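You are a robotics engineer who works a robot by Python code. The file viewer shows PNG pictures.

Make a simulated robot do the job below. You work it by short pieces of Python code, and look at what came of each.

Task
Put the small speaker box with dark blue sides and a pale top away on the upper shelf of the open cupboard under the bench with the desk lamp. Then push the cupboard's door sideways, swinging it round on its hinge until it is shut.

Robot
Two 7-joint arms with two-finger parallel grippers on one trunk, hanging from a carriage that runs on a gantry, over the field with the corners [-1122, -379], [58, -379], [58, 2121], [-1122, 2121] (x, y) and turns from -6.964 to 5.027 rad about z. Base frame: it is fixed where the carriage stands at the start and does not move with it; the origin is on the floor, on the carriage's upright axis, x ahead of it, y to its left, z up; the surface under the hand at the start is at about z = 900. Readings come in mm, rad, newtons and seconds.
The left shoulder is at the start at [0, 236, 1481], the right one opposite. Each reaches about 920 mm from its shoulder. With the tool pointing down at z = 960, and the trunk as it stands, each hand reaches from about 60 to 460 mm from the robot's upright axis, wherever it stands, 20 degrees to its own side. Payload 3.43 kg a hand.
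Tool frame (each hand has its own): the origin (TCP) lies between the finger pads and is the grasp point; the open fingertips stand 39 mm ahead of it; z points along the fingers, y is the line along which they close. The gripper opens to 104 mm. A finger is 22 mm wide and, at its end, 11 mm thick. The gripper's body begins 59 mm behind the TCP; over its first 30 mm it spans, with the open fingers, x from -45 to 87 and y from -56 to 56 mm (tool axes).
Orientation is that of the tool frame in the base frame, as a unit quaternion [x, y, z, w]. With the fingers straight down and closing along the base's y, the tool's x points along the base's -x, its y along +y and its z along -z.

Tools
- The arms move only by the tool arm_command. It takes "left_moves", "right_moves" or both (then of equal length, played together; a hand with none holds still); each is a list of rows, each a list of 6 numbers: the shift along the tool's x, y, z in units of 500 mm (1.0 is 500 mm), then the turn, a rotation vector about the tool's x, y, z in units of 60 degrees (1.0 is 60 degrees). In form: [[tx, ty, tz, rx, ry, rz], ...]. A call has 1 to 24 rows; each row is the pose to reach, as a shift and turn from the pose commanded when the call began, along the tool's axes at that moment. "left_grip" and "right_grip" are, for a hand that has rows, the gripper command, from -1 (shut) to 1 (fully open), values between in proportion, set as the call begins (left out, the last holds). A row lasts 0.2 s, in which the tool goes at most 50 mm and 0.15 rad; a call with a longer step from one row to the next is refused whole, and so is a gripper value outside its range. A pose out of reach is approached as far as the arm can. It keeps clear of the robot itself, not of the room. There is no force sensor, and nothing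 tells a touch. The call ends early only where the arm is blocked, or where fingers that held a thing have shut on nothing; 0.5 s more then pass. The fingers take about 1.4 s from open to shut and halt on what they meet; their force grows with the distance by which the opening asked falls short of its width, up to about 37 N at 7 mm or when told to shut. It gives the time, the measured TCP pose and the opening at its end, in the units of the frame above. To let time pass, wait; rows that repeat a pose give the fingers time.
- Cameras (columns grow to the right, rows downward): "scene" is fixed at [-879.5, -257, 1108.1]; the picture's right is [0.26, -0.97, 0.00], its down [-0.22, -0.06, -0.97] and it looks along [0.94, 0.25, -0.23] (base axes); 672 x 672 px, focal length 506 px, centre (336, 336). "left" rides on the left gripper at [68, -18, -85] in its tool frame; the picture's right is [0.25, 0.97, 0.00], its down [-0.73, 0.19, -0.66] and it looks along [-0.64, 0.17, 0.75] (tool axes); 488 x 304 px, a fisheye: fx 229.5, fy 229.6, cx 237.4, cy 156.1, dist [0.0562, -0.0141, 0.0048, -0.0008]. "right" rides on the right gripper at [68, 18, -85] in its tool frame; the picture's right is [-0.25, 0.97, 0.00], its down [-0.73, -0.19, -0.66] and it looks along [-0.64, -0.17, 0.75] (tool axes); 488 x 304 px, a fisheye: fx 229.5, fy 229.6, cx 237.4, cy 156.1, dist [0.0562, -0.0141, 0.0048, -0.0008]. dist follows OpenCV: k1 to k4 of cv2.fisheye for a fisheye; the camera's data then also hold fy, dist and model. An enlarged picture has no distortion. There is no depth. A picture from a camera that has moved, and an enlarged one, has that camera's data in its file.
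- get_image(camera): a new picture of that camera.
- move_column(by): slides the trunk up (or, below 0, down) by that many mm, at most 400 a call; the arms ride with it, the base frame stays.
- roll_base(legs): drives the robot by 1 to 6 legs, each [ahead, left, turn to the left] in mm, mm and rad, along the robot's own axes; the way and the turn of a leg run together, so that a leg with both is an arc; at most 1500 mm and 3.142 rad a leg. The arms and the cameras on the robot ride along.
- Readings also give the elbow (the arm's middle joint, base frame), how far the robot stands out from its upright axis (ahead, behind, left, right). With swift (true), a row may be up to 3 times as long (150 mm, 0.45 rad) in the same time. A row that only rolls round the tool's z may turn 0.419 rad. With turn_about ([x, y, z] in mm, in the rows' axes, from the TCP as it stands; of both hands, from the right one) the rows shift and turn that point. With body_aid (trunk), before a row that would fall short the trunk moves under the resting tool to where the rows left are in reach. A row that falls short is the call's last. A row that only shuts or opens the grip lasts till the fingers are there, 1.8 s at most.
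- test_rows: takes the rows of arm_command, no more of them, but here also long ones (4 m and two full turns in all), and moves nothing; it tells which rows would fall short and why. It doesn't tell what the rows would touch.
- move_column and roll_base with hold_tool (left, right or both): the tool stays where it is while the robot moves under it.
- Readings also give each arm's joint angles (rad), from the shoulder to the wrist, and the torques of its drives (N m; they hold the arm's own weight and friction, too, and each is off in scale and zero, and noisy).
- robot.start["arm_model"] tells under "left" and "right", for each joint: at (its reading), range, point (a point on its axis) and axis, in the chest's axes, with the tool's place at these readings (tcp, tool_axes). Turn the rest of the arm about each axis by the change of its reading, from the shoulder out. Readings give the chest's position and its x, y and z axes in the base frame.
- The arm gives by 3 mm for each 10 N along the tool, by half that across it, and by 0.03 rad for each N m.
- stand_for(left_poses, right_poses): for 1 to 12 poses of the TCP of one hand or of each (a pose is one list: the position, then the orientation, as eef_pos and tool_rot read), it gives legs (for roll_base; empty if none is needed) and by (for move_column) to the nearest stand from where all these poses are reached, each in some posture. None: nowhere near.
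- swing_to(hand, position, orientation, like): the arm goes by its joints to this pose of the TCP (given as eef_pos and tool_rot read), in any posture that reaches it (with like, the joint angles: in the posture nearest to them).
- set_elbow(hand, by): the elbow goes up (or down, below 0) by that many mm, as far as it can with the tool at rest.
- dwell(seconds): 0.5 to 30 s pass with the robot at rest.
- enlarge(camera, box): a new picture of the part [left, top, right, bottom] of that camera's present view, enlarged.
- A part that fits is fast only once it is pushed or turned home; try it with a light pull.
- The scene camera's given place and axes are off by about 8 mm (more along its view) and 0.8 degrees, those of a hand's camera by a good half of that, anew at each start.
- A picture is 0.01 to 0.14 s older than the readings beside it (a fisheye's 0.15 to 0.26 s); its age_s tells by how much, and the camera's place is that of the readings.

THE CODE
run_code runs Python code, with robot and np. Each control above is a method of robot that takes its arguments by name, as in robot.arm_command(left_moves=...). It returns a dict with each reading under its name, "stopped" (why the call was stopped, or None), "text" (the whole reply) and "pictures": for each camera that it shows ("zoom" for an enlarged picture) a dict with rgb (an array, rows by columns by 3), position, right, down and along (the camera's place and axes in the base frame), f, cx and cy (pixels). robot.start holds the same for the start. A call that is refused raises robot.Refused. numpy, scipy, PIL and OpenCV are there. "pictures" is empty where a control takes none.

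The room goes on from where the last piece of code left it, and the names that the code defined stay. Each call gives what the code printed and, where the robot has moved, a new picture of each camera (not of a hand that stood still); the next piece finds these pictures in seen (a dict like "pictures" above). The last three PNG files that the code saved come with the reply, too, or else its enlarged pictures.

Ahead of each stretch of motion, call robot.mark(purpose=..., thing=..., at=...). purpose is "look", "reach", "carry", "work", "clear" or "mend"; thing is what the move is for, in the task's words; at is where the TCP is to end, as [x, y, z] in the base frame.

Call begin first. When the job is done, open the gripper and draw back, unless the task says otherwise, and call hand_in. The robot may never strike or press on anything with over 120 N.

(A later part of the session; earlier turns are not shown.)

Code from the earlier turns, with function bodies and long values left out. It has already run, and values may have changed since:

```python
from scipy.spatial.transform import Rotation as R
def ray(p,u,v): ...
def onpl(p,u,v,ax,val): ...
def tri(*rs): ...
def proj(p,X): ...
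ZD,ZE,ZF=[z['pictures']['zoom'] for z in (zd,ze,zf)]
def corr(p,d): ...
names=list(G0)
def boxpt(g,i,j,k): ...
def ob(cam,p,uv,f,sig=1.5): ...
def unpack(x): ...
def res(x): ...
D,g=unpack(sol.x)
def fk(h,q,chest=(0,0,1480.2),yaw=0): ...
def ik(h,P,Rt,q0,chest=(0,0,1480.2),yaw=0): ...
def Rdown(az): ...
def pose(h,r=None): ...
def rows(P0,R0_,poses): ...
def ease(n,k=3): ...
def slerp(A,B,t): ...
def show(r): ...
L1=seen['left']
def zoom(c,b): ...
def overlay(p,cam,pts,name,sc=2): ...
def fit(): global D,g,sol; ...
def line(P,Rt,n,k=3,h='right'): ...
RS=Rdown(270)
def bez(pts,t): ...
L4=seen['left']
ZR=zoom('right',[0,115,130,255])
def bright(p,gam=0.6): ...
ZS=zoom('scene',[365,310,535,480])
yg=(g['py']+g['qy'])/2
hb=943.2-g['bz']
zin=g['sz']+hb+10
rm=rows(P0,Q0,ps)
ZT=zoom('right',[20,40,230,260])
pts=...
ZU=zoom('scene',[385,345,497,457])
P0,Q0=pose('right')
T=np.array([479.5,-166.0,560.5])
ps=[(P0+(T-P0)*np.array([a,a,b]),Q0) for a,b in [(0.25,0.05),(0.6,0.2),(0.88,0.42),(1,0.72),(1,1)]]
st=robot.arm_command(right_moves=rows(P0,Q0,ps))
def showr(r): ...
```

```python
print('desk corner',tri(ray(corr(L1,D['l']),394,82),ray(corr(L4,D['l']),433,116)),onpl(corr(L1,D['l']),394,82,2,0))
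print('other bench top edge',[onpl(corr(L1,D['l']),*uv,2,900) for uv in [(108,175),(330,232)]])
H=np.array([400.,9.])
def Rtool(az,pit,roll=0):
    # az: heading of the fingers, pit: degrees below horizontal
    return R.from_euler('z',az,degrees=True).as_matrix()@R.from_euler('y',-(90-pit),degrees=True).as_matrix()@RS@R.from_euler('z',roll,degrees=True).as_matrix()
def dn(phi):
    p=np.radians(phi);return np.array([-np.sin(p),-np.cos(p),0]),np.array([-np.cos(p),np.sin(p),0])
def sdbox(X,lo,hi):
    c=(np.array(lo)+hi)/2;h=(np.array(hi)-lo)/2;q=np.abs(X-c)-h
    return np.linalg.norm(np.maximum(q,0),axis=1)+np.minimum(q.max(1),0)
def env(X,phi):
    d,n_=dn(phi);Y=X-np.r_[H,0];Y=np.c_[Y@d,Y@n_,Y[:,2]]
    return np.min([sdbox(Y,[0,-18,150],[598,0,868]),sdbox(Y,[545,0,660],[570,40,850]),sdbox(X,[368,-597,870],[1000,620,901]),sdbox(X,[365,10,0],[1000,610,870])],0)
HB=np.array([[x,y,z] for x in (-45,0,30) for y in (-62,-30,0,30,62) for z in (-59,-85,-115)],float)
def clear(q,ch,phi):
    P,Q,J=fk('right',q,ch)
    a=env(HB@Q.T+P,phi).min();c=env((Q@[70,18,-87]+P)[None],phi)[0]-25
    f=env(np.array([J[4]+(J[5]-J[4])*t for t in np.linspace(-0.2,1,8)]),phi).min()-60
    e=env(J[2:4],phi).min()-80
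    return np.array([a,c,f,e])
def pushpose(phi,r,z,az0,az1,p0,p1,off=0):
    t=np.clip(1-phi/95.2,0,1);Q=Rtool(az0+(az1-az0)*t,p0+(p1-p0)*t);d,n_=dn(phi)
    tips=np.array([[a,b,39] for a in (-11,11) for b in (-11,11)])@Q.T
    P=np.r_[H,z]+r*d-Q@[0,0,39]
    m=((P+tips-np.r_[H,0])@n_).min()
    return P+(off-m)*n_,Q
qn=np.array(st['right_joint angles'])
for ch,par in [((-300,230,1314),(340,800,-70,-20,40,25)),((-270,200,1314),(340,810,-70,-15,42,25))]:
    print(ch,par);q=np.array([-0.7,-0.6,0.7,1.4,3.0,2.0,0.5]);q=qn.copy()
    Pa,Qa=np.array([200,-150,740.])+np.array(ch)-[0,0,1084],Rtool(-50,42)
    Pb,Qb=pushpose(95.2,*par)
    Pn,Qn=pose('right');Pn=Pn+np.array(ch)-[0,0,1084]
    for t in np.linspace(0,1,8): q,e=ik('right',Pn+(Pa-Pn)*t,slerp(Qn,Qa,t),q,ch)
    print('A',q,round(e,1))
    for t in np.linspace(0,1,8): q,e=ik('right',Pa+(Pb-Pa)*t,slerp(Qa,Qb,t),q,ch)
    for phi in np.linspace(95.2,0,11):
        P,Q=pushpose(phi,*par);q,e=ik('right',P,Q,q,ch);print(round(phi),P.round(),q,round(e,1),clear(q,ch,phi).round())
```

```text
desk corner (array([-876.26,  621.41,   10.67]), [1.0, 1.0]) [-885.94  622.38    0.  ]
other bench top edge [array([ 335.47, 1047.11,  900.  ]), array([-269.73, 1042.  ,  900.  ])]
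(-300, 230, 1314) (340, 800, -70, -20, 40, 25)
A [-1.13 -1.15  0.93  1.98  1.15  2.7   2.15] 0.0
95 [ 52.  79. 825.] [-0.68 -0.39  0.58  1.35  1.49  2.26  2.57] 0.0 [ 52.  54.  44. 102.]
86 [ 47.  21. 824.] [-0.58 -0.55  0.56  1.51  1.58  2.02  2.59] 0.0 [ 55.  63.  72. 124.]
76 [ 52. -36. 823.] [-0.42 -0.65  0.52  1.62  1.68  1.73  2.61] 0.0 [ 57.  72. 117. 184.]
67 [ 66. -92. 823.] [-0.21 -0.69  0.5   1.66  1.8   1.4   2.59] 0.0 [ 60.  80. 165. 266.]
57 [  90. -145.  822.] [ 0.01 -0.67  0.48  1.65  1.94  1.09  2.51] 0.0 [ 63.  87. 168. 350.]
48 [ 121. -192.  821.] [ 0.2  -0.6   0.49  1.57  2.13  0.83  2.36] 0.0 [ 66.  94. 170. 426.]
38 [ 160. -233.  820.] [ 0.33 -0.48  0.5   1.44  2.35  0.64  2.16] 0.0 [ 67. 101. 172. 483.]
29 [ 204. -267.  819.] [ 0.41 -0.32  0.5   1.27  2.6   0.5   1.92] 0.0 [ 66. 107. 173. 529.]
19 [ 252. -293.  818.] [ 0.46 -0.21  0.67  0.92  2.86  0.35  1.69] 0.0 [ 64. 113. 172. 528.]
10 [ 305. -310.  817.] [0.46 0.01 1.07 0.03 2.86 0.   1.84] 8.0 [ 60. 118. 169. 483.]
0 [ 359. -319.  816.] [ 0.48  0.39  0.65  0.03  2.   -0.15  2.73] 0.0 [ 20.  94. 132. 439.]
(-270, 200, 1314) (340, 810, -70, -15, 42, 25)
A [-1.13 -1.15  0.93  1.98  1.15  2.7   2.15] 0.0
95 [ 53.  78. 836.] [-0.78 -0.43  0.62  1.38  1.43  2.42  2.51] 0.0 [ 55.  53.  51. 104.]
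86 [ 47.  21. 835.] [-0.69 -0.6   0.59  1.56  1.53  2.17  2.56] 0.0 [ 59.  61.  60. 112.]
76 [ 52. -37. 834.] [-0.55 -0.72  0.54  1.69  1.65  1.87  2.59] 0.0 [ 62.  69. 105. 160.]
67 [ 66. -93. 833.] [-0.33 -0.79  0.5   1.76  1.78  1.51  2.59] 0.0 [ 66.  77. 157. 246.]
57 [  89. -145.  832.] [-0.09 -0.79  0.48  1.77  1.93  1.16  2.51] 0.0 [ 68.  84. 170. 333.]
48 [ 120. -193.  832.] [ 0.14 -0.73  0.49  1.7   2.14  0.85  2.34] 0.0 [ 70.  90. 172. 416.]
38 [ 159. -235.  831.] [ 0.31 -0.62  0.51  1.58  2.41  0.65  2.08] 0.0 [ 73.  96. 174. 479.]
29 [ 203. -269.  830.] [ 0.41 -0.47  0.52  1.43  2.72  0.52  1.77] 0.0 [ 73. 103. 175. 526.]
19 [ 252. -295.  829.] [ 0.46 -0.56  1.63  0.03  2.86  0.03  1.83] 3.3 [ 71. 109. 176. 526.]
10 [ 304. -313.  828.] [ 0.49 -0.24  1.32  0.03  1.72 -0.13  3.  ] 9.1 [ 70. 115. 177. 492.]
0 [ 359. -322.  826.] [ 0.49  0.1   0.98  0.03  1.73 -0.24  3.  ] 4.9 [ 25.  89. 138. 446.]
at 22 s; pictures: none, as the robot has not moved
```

```python
Pn,Qn=pose('right')
PA,QA=np.array([290,-175,690.]),Rtool(-25,68)
q=qn.copy()
for t in np.linspace(0,1,8): q,e=ik('right',Pn+(PA-Pn)*t,slerp(Qn,QA,t),q,(0,0,1084))
qA=q.copy();print('A',q,round(e,1),clear(q,(0,0,1084),95.2).round(),[clear(q,(0,0,z),95.2).round() for z in (1150,1220,1300)])
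for ch,par in [((-330,0,1334),(400,800,-45,-28,70,32)),((-300,0,1334),(400,790,-45,-28,68,34))]:
    print(ch,par);q=qA.copy()
    Pa=PA+np.array(ch)-[0,0,1084];Pb,Qb=pushpose(95.2,*par)
    for t in np.linspace(0,1,8): q,e=ik('right',Pa+(Pb-Pa)*t,slerp(QA,Qb,t),q,ch)
    for phi in np.linspace(95.2,0,11):
        P,Q=pushpose(phi,*par);q,e=ik('right',P,Q,q,ch);print(round(phi),P.round(),q,round(e,1),clear(q,ch,phi).round())
```

```text
A [-0.41 -0.95  0.7   2.1   2.23  1.93  1.76] 0.0 [ 68. 161.  89. 248.] [array([ 38., 132., 100., 248.]), array([ 27., 127., 135., 260.]), array([ 87., 146., 194., 290.])]
(-330, 0, 1334) (400, 800, -45, -28, 70, 32)
95 [ -6.  70. 837.] [-0.92 -0.15  0.54  1.29  2.07  2.12  2.51] 0.0 [ 28.  19.  99. 216.]
86 [-11.   4. 836.] [-0.86 -0.35  0.56  1.46  2.02  2.07  2.45] 0.0 [ 32.  19.  87. 187.]
76 [ -5. -61. 835.] [-0.77 -0.5   0.55  1.59  2.02  1.96  2.4 ] 0.0 [ 35.  25.  86. 183.]
67 [  12. -124.  833.] [-0.62 -0.59  0.53  1.68  2.05  1.79  2.34] 0.0 [ 39.  37. 112. 210.]
57 [  40. -184.  832.] [-0.44 -0.62  0.5   1.71  2.11  1.58  2.27] 0.0 [ 44.  48. 138. 265.]
48 [  78. -238.  830.] [-0.25 -0.58  0.48  1.67  2.19  1.38  2.19] 0.0 [ 50.  59. 151. 324.]
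38 [ 125. -285.  829.] [-0.1  -0.48  0.46  1.58  2.27  1.2   2.11] 0.0 [ 54.  74. 156. 380.]
29 [ 178. -323.  827.] [ 0.   -0.32  0.42  1.44  2.33  1.04  2.07] 0.0 [ 56.  91. 159. 433.]
19 [ 235. -350.  825.] [ 0.07 -0.14  0.37  1.27  2.36  0.88  2.07] 0.0 [ 55. 105. 161. 476.]
10 [ 297. -368.  823.] [0.1  0.09 0.28 1.06 2.35 0.72 2.15] 0.0 [ 53. 115. 158. 513.]
0 [ 360. -375.  821.] [0.1  0.41 0.12 0.79 2.21 0.54 2.38] 0.0 [  4.  90. 111. 467.]
(-300, 0, 1334) (400, 790, -45, -28, 68, 34)
95 [ -7.  71. 826.] [-0.99 -0.2   0.53  1.32  2.03  2.13  2.57] 0.0 [ 20.   7.  89. 217.]
86 [-12.   5. 825.] [-0.94 -0.4   0.55  1.49  1.99  2.08  2.52] 0.0 [ 24.   9.  80. 188.]
76 [ -6. -60. 824.] [-0.84 -0.56  0.53  1.63  2.    1.96  2.48] 0.0 [ 27.  19.  79. 180.]
67 [  12. -124.  823.] [-0.69 -0.66  0.51  1.73  2.03  1.78  2.43] 0.0 [ 32.  34. 103. 205.]
57 [  40. -184.  822.] [-0.49 -0.7   0.48  1.76  2.1   1.56  2.35] 0.0 [ 38.  43. 130. 258.]
48 [  78. -238.  820.] [-0.28 -0.66  0.46  1.73  2.18  1.35  2.25] 0.0 [ 41.  55. 145. 321.]
38 [ 125. -285.  819.] [-0.11 -0.56  0.45  1.64  2.27  1.17  2.14] 0.0 [ 45.  71. 150. 378.]
29 [ 178. -323.  817.] [ 0.01 -0.41  0.42  1.5   2.34  1.02  2.07] 0.0 [ 47.  89. 154. 430.]
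19 [ 235. -351.  815.] [ 0.08 -0.23  0.38  1.34  2.39  0.89  2.05] 0.0 [ 46. 104. 155. 473.]
10 [ 297. -368.  814.] [ 0.11 -0.01  0.31  1.14  2.39  0.75  2.1 ] 0.0 [ 45. 113. 153. 509.]
0 [ 361. -376.  812.] [0.11 0.27 0.19 0.9  2.31 0.59 2.25] 0.0 [ -1.  90. 107. 462.]
at 22 s; pictures: none, as the robot has not moved
```

```python
from scipy.interpolate import PchipInterpolator
P0,Q0=pose('right')
loc=np.array([0,52,39.]);tip0=P0+Q0@loc;print('near tip',tip0)
PA,QA=np.array([285,-175,720.]),Rtool(-25,66);tA=PA+QA@loc
# row: near-tip x,y,z, pitch, az
K={0:[*tip0,90,0],1:[*(tip0+[0,0,2]),86.5,0],2:[*(tip0+[0.3,0,6]),80.5,0],3:[*(tip0+[0.5,0,10.5]),74,0],4:[*(tip0+[-4,0,13.5]),67.5,0],5:[*(tip0+[-22,0,17]),63.5,0],6:[*(tip0+[-55,0,23]),62,0],7:[*(tip0+[-93,1,38]),62,-1.5],8:[*(tip0+[-130,3,62]),62.5,-6],9:[*(tip0+[-155,6,92]),63.5,-12],10:[*(tip0+[-166,8,118]),65,-19],11:[*tA,66,-25]}
ps=[];q=qn.copy()
for i in range(1,12):
    k=K[i];Q=Rtool(k[4],k[3])@RS.T@Q0;P=np.array(k[:3])-Q@loc;ps.append((P,Q))
    q,e=ik('right',P,Q,q,(0,0,1084));J=fk('right',q,(0,0,1084))[2]
    W=np.array([J[4]+(J[5]-J[4])*t for t in np.linspace(0,1,10)])
    cl=lambda X:min(sdbox(X,[368,-597,870],[1000,620,901]).min(),sdbox(X,[416,-597,851],[1000,620,901]).min())
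    F=np.array([[a,-52,z] for a in (-11,11) for z in np.linspace(39,-20,30)])@Q.T+P
    print(i,P.round(1),'wrist',round(cl(W)-52,1),'body',round(cl(HB@Q.T+P)),'far finger to box',round(sdbox(F,[433.5,-240,520],[527.7,-90,560]).min(),1),round(e,1))
rm=[[0.]*6]+rows(P0,Q0,ps);print(robot.test_rows(right_moves=rm)['text'])
```

```text
near tip [ 428.54 -164.24  525.07]
1 [ 478.1 -164.3  569.1] wrist 15.9 body 163 far finger to box 3.1 0.0
2 [ 473.8 -164.3  578.1] wrist 9.4 body 149 far finger to box 1.7 0.0
3 [ 468.4 -164.3  587.3] wrist 5.8 body 136 far finger to box 4.3 0.0
4 [ 457.7 -164.3  594.5] wrist 18.8 body 127 far finger to box 18.2 0.0
5 [ 435.8 -164.3  600.1] wrist 30.6 body 120 far finger to box 28.3 0.0
6 [ 401.2 -164.3  606.9] wrist 47.7 body 114 far finger to box 36.8 0.0
7 [ 363.2 -164.   621.9] wrist 68.4 body 111 far finger to box 52.1 0.0
8 [ 326.6 -164.2  645.6] wrist 91.7 body 100 far finger to box 85.9 0.0
9 [ 302.1 -164.4  675.1] wrist 107.3 body 83 far finger to box 122.9 0.0
10 [ 291.6 -166.3  700.4] wrist 109.9 body 67 far finger to box 149.1 0.0
11 [ 285.  -175.1  720. ] wrist 110.6 body 58 far finger to box 169.1 0.0
every row is in reach
at 22 s; pictures: scene
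```

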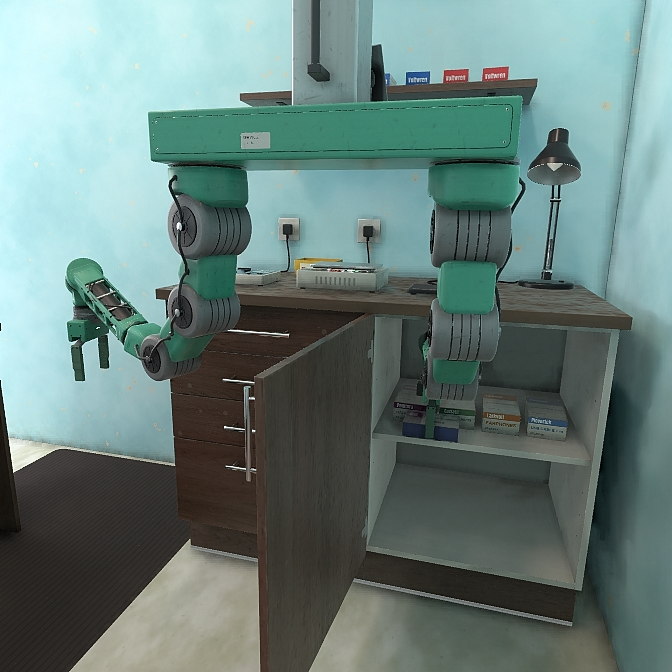

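```python
KK=[[*(tip0+[0.8,0,2]),87,0],[*(tip0+[2,0,3.5]),82,0],[*(tip0+[2.5,0,5]),76.5,0],[*(tip0+[2.5,0,8]),71,0],[*(tip0+[-3,0,12]),65.5,0]]+[K[i] for i in range(5,12)]
ps=[];q=qn.copy();ok=True
for k in KK:
    Q=Rtool(k[4],k[3])@RS.T@Q0;P=np.array(k[:3])-Q@loc;ps.append((P,Q))
    q,e=ik('right',P,Q,q,(0,0,1084));J=fk('right',q,(0,0,1084))[2]
    W=np.array([J[4]+(J[5]-J[4])*t for t in np.linspace(0,1,10)])
    F=np.array([[a,-52,z] for a in (-11,11) for z in np.linspace(39,-20,30)])@Q.T+P
    a,b=cl(W)-52,sdbox(F,[433.5,-240,520],[527.7,-90,560]).min();print(round(a,1),round(b,1));ok&=a>9 and b>2
rm=[[0.]*6]+rows(P0,Q0,ps)
if ok:
    robot.mark(purpose='clear',thing='small speaker box',at=PA.tolist())
    st=robot.arm_command(right_moves=rm,right_grip=1);st7=st;showr(st)
```

```text
16.2 4.1
12.3 3.5
10.4 3.1
11.9 7.0
26.1 20.1
30.6 28.3
47.7 36.8
68.4 52.1
91.7 85.9
107.3 122.9
109.9 149.1
110.6 169.1
stopped None
time_s 25.7
right_eef_pos [285.4, -177.6, 717.0]
right_tool_rot [-0.525, 0.826, -0.173, 0.11]
right_finger_gap 103.8
right_joint angles [-0.429, -0.918, 0.63, 2.213, 2.161, 2.014, 1.7]
right_joint torques [-0.57, -0.08, 8.2, 8.2, -0.43, -0.21, -0.42]
right_elbow [-126.5, -291.2, 818.7]
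right joints allow a turn about the tool's z of [1.396, -4.712]
trunk travel left (down, up) [-94.0, 546.0]
robot x, y, heading [2.7, 2.6, 0.001]
stands out [357.0, 205.0, 761.0, 367.0]
chest position [1.2, -0.8, 1081.0]
chest axes [[1.0, 0.0, 0.0], [0.0, 1.0, 0.0], [0.0, 0.0, 1.0]]
at 26 s; pictures: scene, right
```

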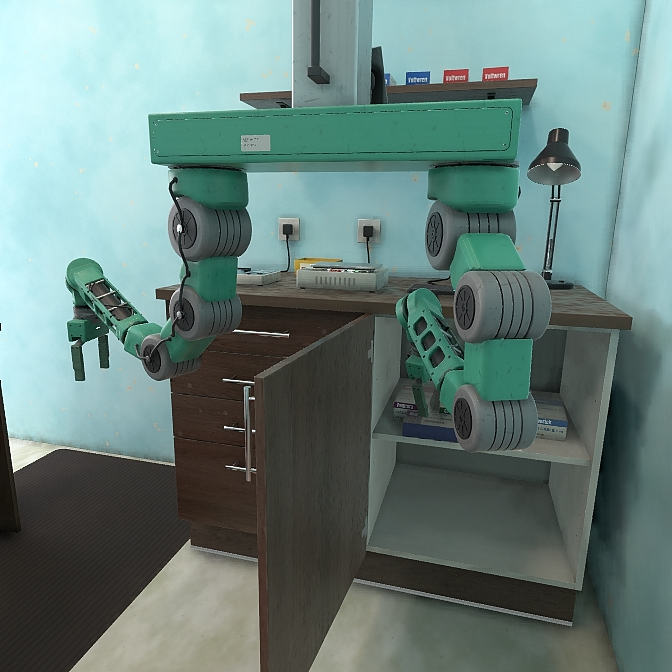

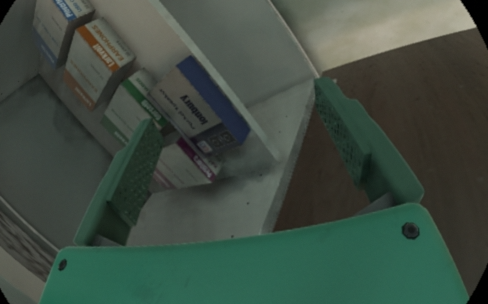

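```python
ZX=zoom('right',[110,20,300,210])
robot.mark(purpose='reach',thing="cupboard's door",at=[-5,85,855])
st=robot.roll_base(legs=[[-315,0,0]]);print(st['stopped'],st['robot x, y, heading'])
if st['stopped'] is None:
    st=robot.move_column(by=225)
show(st);st8=st
```

```text
None [-310.1, -1.1, 0.002]
stopped None
time_s 31.6
left_eef_pos [-122.1, 698.3, 958.0]
left_tool_rot [0.766, -0.643, -0.001, 0.002]
left_finger_gap 104.0
left_joint angles [1.185, 0.129, 0.497, 1.414, 1.902, 2.796, 2.461]
left_joint torques [1.82, 14.26, 11.38, 11.9, 0.31, 0.04, -0.07]
left_elbow [-252.9, 370.4, 1034.2]
right_eef_pos [-20.0, -178.1, 943.7]
right_tool_rot [-0.528, 0.824, -0.173, 0.111]
right_finger_gap 103.8
right_joint angles [-0.428, -0.927, 0.646, 2.206, 2.159, 2.014, 1.698]
right_joint torques [-1.3, -0.8, 8.67, 8.59, -0.38, -0.22, -0.48]
right_elbow [-433.4, -295.3, 1042.1]
trunk travel left (down, up) [-319.0, 321.0]
robot x, y, heading [-310.3, -1.1, 0.002]
stands out [357.0, 206.0, 762.0, 367.0]
chest position [-307.5, 0.6, 1304.6]
chest axes [[1.0, 0.0033, 0.0], [-0.0033, 1.0, 0.0001], [0.0, -0.0001, 1.0]]
at 32 s; pictures: scene, right, left, 050_zoom.png
```

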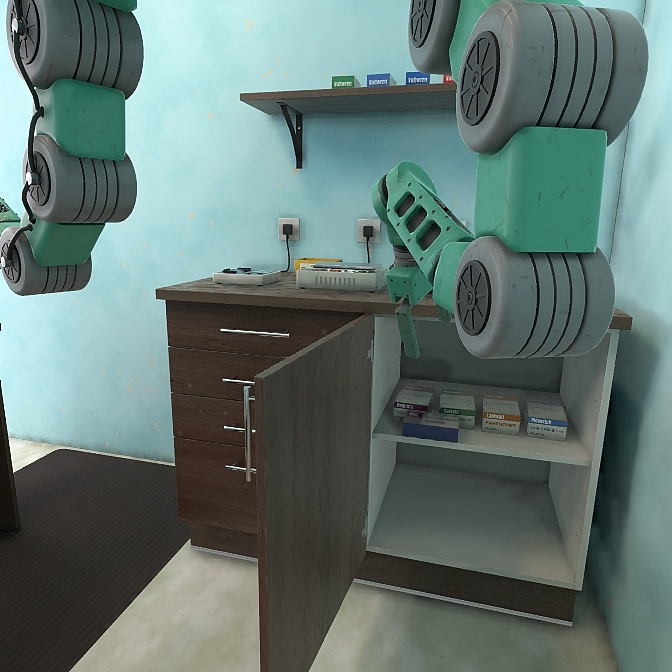

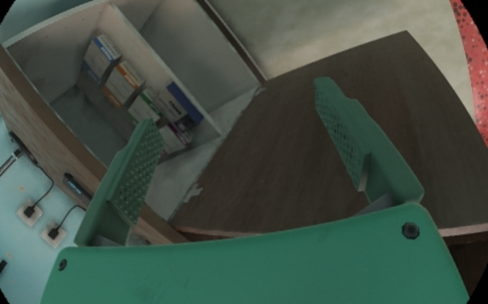

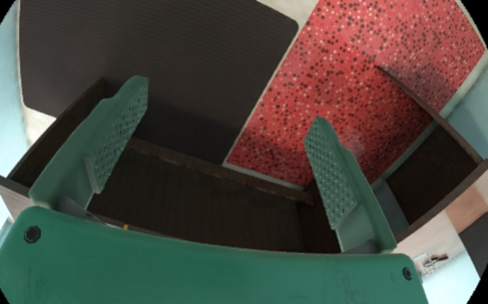

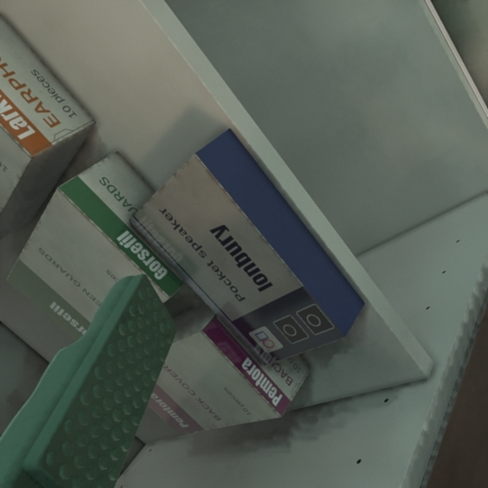

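```python
ZY=zoom('scene',[380,360,490,470])
ch=np.array(st['chest position']);P0,Q0=pose('right')
def pp(phi,off=0):
    t=np.clip(1-phi/95.2,0,1);return pushpose(phi,410,818-45*t,-48,-28,70,29,off)
Pb,Qb=pp(95.2,16)
cv=np.array([bez([P0,[-22,-80,965],[-18,60,985],[-10,135,975],Pb+[3,28,25],Pb],t) for t in np.linspace(0,1,200)])
al=np.r_[0,np.cumsum(np.linalg.norm(np.diff(cv,axis=0),axis=1))];al/=al[-1]
ps1=[(np.array([np.interp(t,al,cv[:,i]) for i in range(3)]),slerp(Q0,Qb,min(1,t*1.2))) for t in ease(13,3)]
q=np.array(st['right_joint angles'])
TO=np.array([[a,b,39] for a in (-11,11) for b in (-63,63)]);TC=np.array([[a,b,z] for a in (-12,12) for b in (-12,12) for z in (39,10,-30)])
for P,Q in ps1:
    q,e=ik('right',P,Q,q,ch);print(P.round(),q,round(e,1),clear(q,ch,95.2).round(),round(env(TO@Q.T+P,95.2).min()),round(env(TC@Q.T+P,95.2).min()))
for phi in np.linspace(95.2,0,9):
    P,Q=pp(phi);q,e=ik('right',P,Q,q,ch);print(round(phi),P.round(),q,round(e,1),clear(q,ch,phi).round())
def rows_long(P0,Q0,poses): return [[float(v) for v in np.r_[Q0.T@(P-P0)/500,R.from_matrix(Q0.T@Q).as_rotvec()/np.radians(60)]] for P,Q in poses]
print(robot.test_rows(right_moves=rows_long(P0,Q0,ps1+[pp(f_) for f_ in np.linspace(90,0,11)]))['text'])
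rm=rows(P0,Q0,ps1)
```

```text
[ -20. -167.  946.] [-0.46 -0.91  0.67  2.18  2.12  2.07  1.7 ] 0.0 [165. 261. 259. 362.] 171 190
[ -20. -145.  950.] [-0.55 -0.88  0.71  2.14  2.04  2.16  1.74] 0.0 [151. 244. 250. 352.] 149 169
[ -20. -112.  956.] [-0.65 -0.82  0.78  2.04  1.93  2.29  1.78] 0.0 [136. 219. 236. 333.] 116 139
[-20. -78. 961.] [-0.74 -0.76  0.84  1.93  1.82  2.41  1.81] 0.0 [128. 197. 222. 311.] 84 111
[-19. -45. 965.] [-0.82 -0.68  0.9   1.81  1.73  2.52  1.83] 0.0 [128. 178. 209. 287.] 56 86
[-18. -11. 966.] [-0.88 -0.6   0.95  1.68  1.66  2.61  1.85] 0.0 [130. 162. 194. 264.] 40 66
[-17.  23. 965.] [-0.93 -0.5   0.97  1.55  1.6   2.68  1.89] 0.0 [130. 150. 180. 241.] 38 57
[-15.  56. 959.] [-0.97 -0.38  0.95  1.44  1.58  2.71  1.95] 0.0 [129. 141. 165. 219.] 43 51
[-14.  86. 945.] [-1.   -0.26  0.86  1.35  1.61  2.69  2.06] 0.0 [129. 128. 148. 198.] 62 46
[-13. 104. 917.] [-1.01 -0.15  0.74  1.32  1.71  2.61  2.21] 0.0 [115. 105. 129. 184.] 34 36
[-13. 103. 884.] [-1.01 -0.13  0.64  1.33  1.82  2.48  2.34] 0.0 [ 86.  73. 112. 183.] 1 31
[-14.  94. 863.] [-1.   -0.15  0.59  1.35  1.88  2.4   2.41] 0.0 [ 64.  51. 101. 187.] -8 22
[-14.  87. 855.] [-1.   -0.16  0.58  1.37  1.9   2.37  2.43] 0.0 [ 53.  41.  97. 192.] -1 15
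95 [-16.  71. 855.] [-0.98 -0.22  0.59  1.42  1.9   2.37  2.41] 0.0 [ 45.  37. 100. 202.]
83 [-21. -13. 848.] [-0.91 -0.46  0.59  1.64  1.87  2.27  2.35] 0.0 [ 44.  32.  78. 168.]
71 [ -7. -95. 840.] [-0.77 -0.63  0.54  1.8   1.92  2.05  2.33] 0.0 [ 43.  38.  85. 177.]
60 [  23. -174.  833.] [-0.54 -0.7   0.49  1.87  2.02  1.75  2.29] 0.0 [ 45.  42. 125. 237.]
48 [  70. -244.  825.] [-0.28 -0.67  0.44  1.83  2.13  1.43  2.2 ] 0.0 [ 47.  53. 150. 318.]
36 [ 132. -303.  817.] [-0.07 -0.53  0.41  1.7   2.25  1.17  2.11] 0.0 [ 49.  72. 153. 391.]
24 [ 201. -346.  809.] [ 0.06 -0.32  0.37  1.5   2.33  0.95  2.07] 0.0 [ 46.  96. 156. 454.]
12 [ 278. -374.  801.] [ 0.11 -0.05  0.28  1.25  2.34  0.74  2.14] 0.0 [ 42. 115. 155. 501.]
0 [ 360. -385.  792.] [0.12 0.3  0.12 0.93 2.18 0.51 2.4 ] 0.0 [  6. 102. 114. 462.]
every row is in reach
at 32 s; pictures: scene, 054_zoom.png
```

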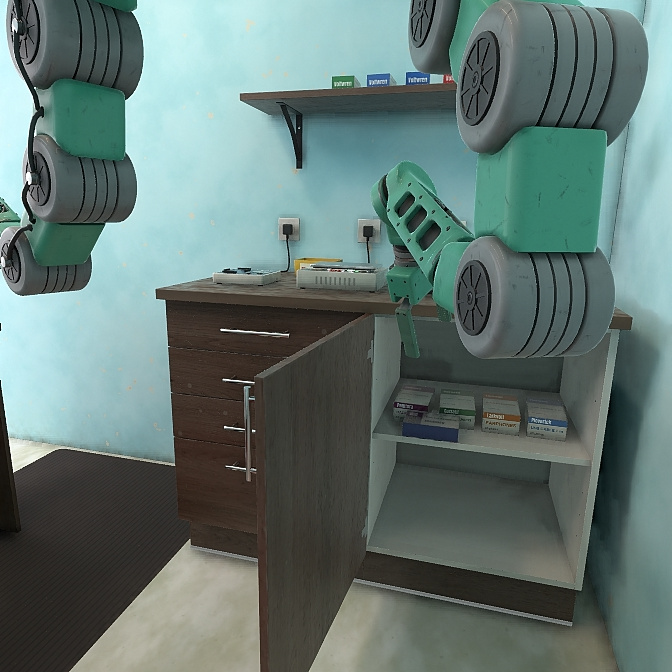

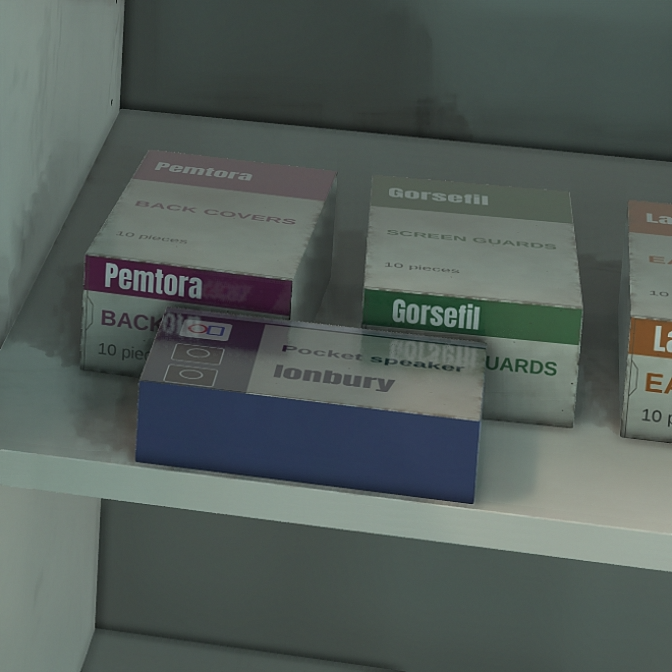

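```python
def pp(phi,off=0):
    t=np.clip(1-phi/95.2,0,1);u=min(1,t/0.93);return pushpose(phi,410,812-62*u,-48,-29,70,25,off)
q=np.array(st['right_joint angles'])
Pb,Qb=pp(95.2,14)
cv=np.array([bez([P0,[-22,-80,960],[-18,60,980],[-10,135,972],Pb+[3,26,28],Pb],t) for t in np.linspace(0,1,200)])
al=np.r_[0,np.cumsum(np.linalg.norm(np.diff(cv,axis=0),axis=1))];al/=al[-1]
ps1=[(np.array([np.interp(t,al,cv[:,i]) for i in range(3)]),slerp(Q0,Qb,min(1,t*1.2))) for t in ease(13,3)]
mc=1e9
for P,Q in ps1:
    q,e=ik('right',P,Q,q,ch);mc=min(mc,clear(q,ch,95.2).min(),env(TC@Q.T+P,95.2).min())
for phi in np.linspace(95.2,0,9):
    P,Q=pp(phi);q,e=ik('right',P,Q,q,ch);c_=clear(q,ch,phi);mc=min(mc,c_.min());print(round(phi),q,round(e,1),c_.round())
print(mc)
if mc>10:
    robot.mark(purpose='reach',thing="cupboard's door",at=Pb.tolist())
    st=robot.arm_command(right_moves=rows(P0,Q0,ps1),right_grip=-1);showr(st);st9=st
    P0,Q0=pose('right');Z_=zoom('scene',[230,250,370,390])
    overlay(Z_,'s',[P0,P0+Q0@[0,0,39],P0+Q0@[0,0,-59]],'a.png',1)
    overlay(seen['right'],'r',[P0+Q0@[a,b,39] for a in (-11,11) for b in (-11,0,11)],'b.png',2)
```

```text
95 [-0.98 -0.21  0.57  1.42  1.91  2.35  2.43] 0.0 [ 39.  31.  96. 202.]
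83 [-0.92 -0.45  0.57  1.62  1.88  2.25  2.39] 0.0 [ 38.  25.  73. 167.]
71 [-0.78 -0.61  0.52  1.77  1.92  2.02  2.38] 0.0 [ 34.  32.  79. 176.]
60 [-0.56 -0.69  0.46  1.83  2.    1.71  2.36] 0.0 [ 36.  34. 117. 235.]
48 [-0.3  -0.65  0.41  1.79  2.1   1.38  2.3 ] 0.0 [ 35.  51. 144. 317.]
36 [-0.09 -0.51  0.38  1.65  2.19  1.09  2.24] 0.0 [ 41.  74. 149. 391.]
24 [ 0.04 -0.3   0.32  1.44  2.23  0.85  2.25] 0.0 [ 42. 100. 154. 454.]
12 [ 0.1  -0.01  0.22  1.17  2.16  0.63  2.4 ] 0.0 [ 44. 118. 155. 498.]
0 [ 0.11  0.4  -0.01  0.84  1.77  0.44  2.87] 0.0 [ 25. 119. 119. 451.]
12.62780415562542
stopped None
time_s 34.8
right_eef_pos [-15.3, 83.6, 846.3]
right_tool_rot [-0.352, 0.92, -0.161, 0.061]
right_finger_gap 0.0
right_joint angles [-0.995, -0.124, 0.471, 1.435, 1.902, 2.368, 2.433]
right_joint torques [-0.66, 11.14, 12.41, 8.07, -0.25, -0.15, -0.41]
right_elbow [-270.1, -177.1, 1003.7]
right joints allow a turn about the tool's z of [0.524, -5.76]
trunk travel left (down, up) [-319.0, 321.0]
robot x, y, heading [-310.3, -1.1, 0.002]
stands out [331.0, 98.0, 762.0, 337.0]
chest position [-307.6, 0.5, 1304.6]
chest axes [[1.0, 0.0033, 0.0], [-0.0033, 1.0, 0.0], [0.0, 0.0, 1.0]]
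at 35 s; pictures: scene, right, a.png, b.png
```

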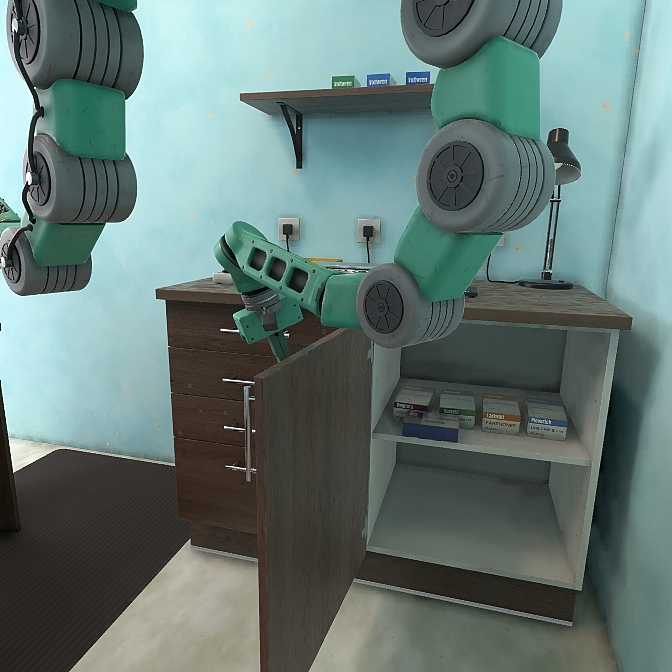

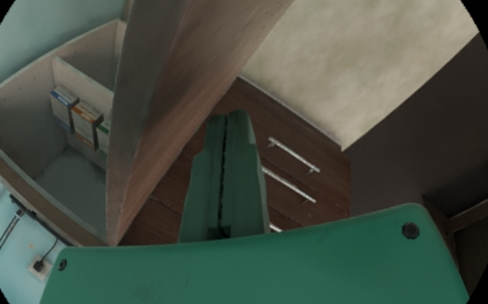

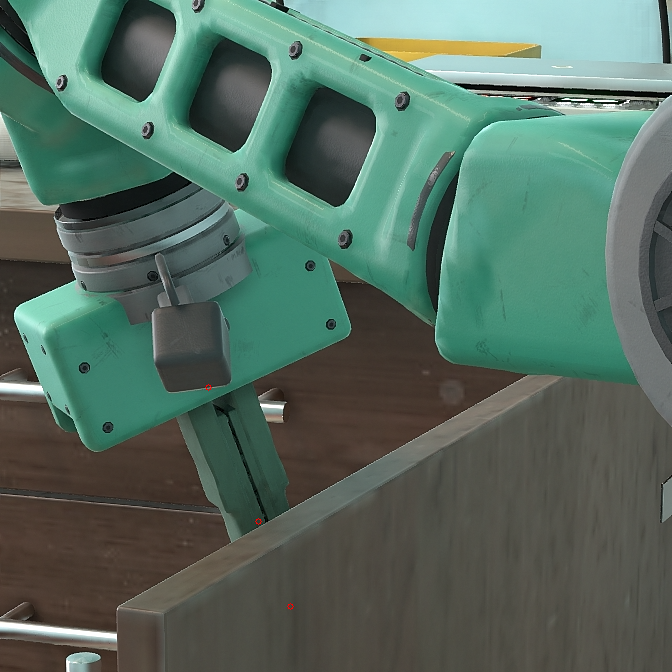

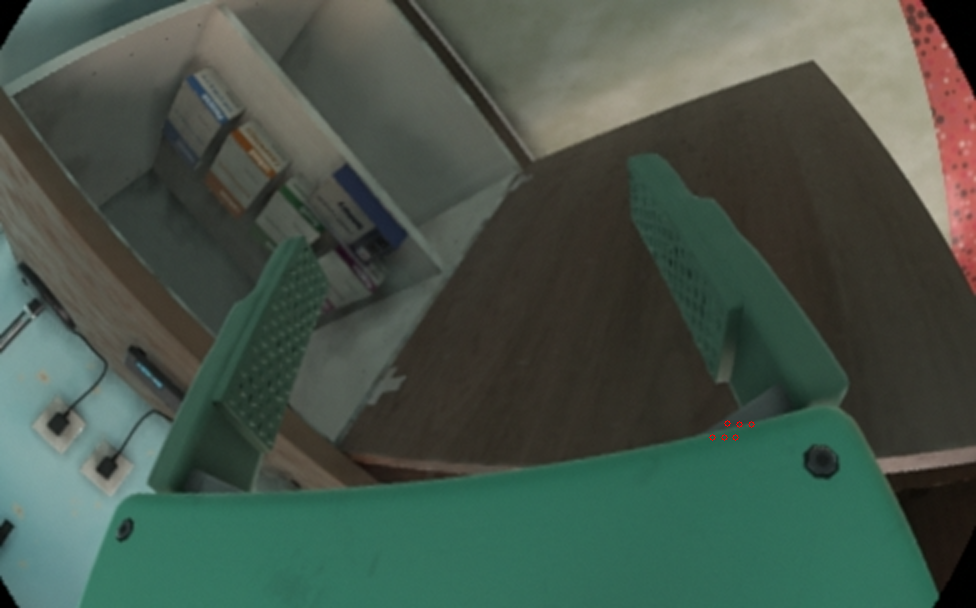

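```python
R9=seen['right'];P0,Q0=pose('right')
print('tip px',proj(corr(R9,D['r']),P0+Q0@[10,0,39]))
w=np.array([1.6,1.4,2,2.8,3.6]+[4.5]*14+[4,3.4,2.7,2,1.2]);phis=97.1-(97.1-6)*np.cumsum(w)/w.sum()
rm=rows(P0,Q0,[pp(f_) for f_ in phis]);tx=robot.test_rows(right_moves=rm)['text'];print(tx)
if 'every row' in tx:
    robot.mark(purpose='work',thing="cupboard's door",at=pp(0)[0].tolist())
    st=robot.arm_command(right_moves=rm);showr(st);st10=st;print('aim',pp(6)[0])
```

```text
tip px [227.33  97.89]
every row is in reach
stopped None
time_s 40.0
right_eef_pos [319.3, -378.8, 771.0]
right_tool_rot [-0.428, 0.741, -0.448, 0.259]
right_finger_gap 0.0
right_joint angles [0.103, 0.187, 0.079, 1.049, 2.03, 0.525, 2.573]
right_joint torques [-1.47, 14.11, 12.68, 8.65, -0.5, -0.48, -0.41]
right_elbow [-199.4, -247.0, 1002.1]
right joints allow a turn about the tool's z of [0.349, -6.283]
trunk travel left (down, up) [-319.0, 321.0]
robot x, y, heading [-310.3, -1.1, 0.002]
stands out [650.0, 94.0, 762.0, 414.0]
chest position [-306.8, -1.0, 1307.1]
chest axes [[1.0, 0.0032, -0.0001], [-0.0032, 1.0, 0.0], [0.0001, 0.0, 1.0]]
aim [ 318.19 -380.45  768.21]
at 40 s; pictures: scene, right
```

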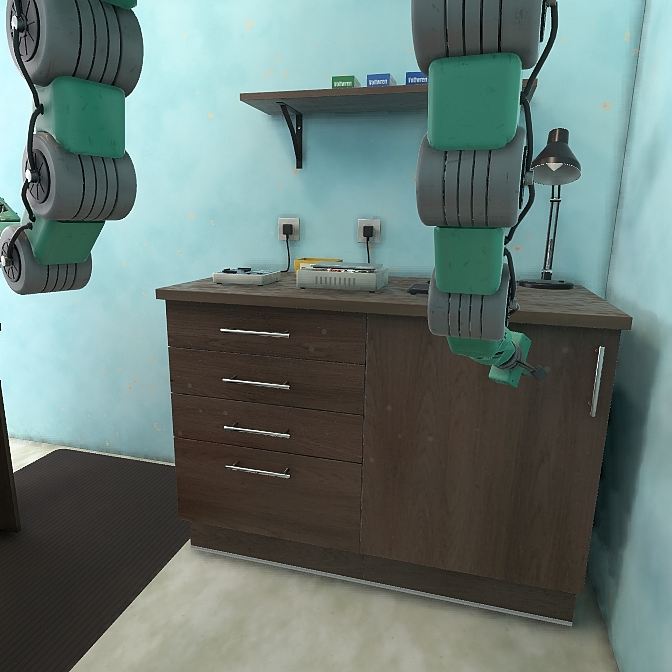

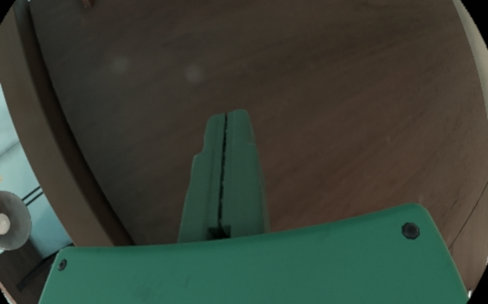

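```python
Za=zoom('scene',[520,530,632,642]);Zb=zoom('scene',[540,290,652,402]);Zc=zoom('scene',[160,300,620,660])
for phi in (0,1,2,6):
    d,n_=dn(phi);print(phi,[proj(corr(Z,D['s']),np.r_[H,z]+596*d).round(1) for Z,z in ((Za,150),(Zb,800))])
print('carcass corner',proj(corr(Za,D['s']),[g['cx'],g['yr']-18,g['fz']-18]))
```

```text
0 [array([374.4, 390.2]), array([465.4, 399.1])]
1 [array([378.8, 406.8]), array([472.1, 405.9])]
2 [array([382.8, 423.6]), array([478.4, 412.8])]
6 [array([394.6, 492.2]), array([499.1, 441.1])]
carcass corner [368.  364.1]
at 40 s; pictures: 063_zoom.png, 064_zoom.png, 065_zoom.png
```

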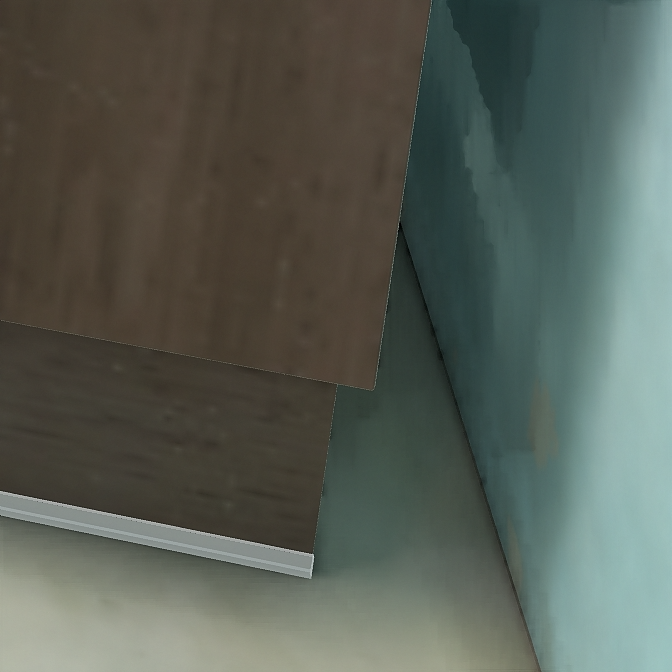

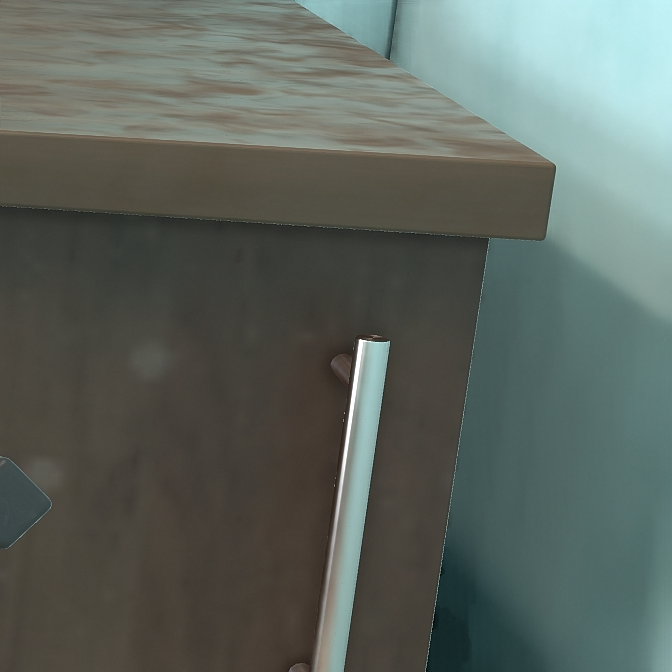

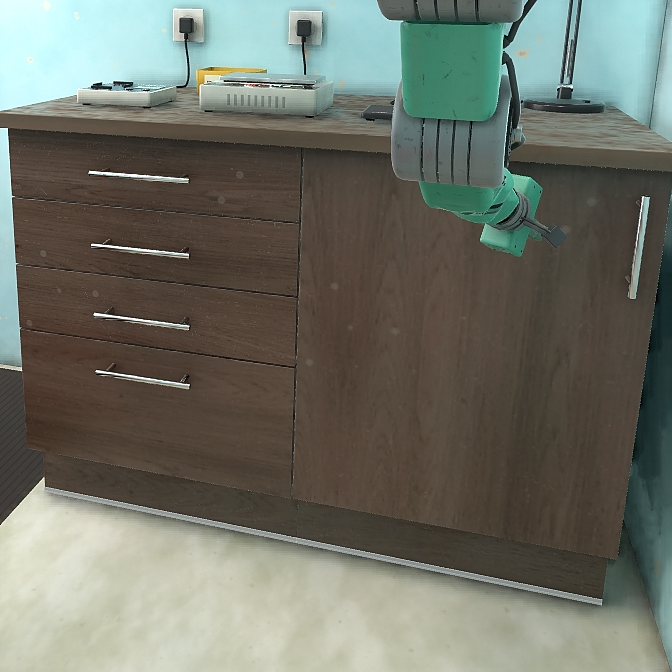

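```python
T=[190,-350,840]
robot.mark(purpose='clear',thing="cupboard's door",at=T)
st=robot.arm_command(right_moves=line(T,Rtool(-29,36),8,3),right_grip=1);showr(st)
Za2=zoom('scene',[520,530,632,642])
```

```text
stopped None
time_s 42.1
right_eef_pos [189.2, -348.4, 839.4]
right_tool_rot [-0.448, 0.768, -0.396, 0.23]
right_finger_gap 103.5
right_joint angles [0.082, -0.393, 0.344, 1.641, 2.386, 0.885, 1.997]
right_joint torques [-0.82, 5.8, 11.07, 9.27, -0.4, -0.59, -0.5]
right_elbow [-338.1, -234.9, 995.8]
right joints allow a turn about the tool's z of [1.047, -5.061]
trunk travel left (down, up) [-319.0, 321.0]
robot x, y, heading [-310.3, -1.1, 0.002]
stands out [560.0, 134.0, 762.0, 393.0]
chest position [-306.6, -1.0, 1307.1]
chest axes [[1.0, 0.0033, 0.0001], [-0.0033, 1.0, 0.0], [-0.0001, 0.0, 1.0]]
at 42 s; pictures: scene, right, 067_zoom.png
```

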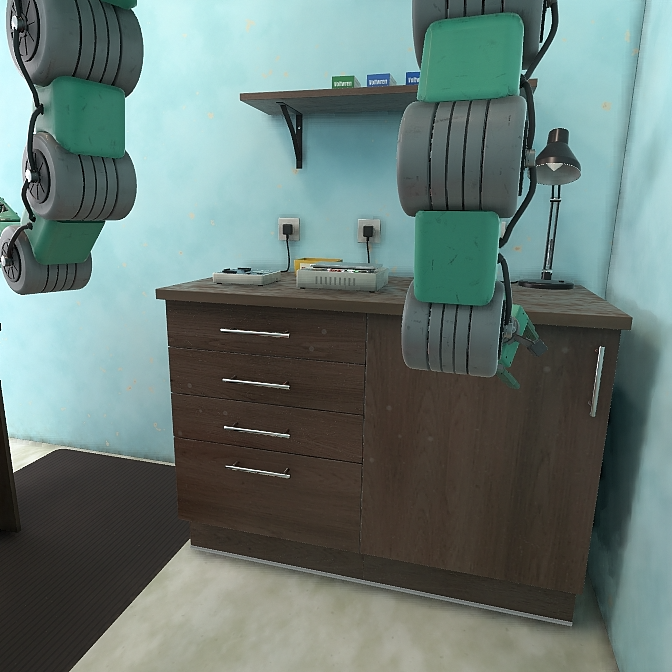

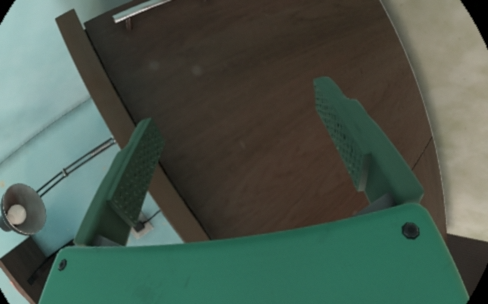

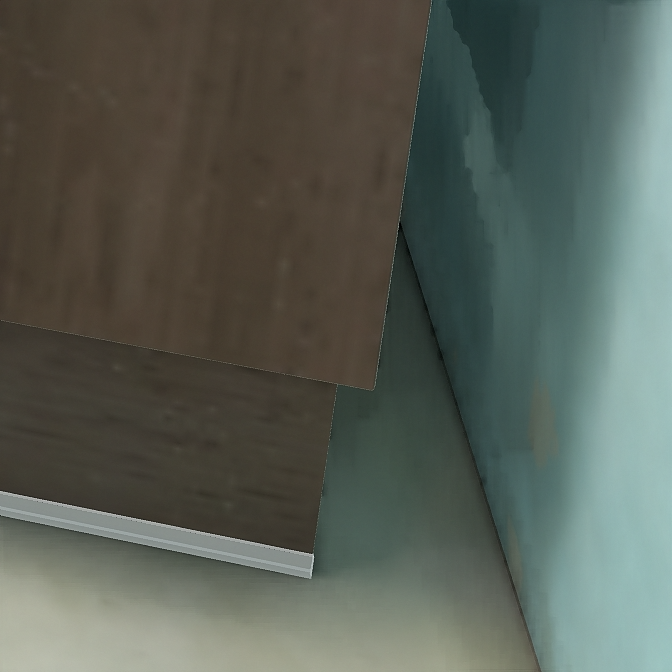

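Request:
hand_in()

```text
Handed in.
```

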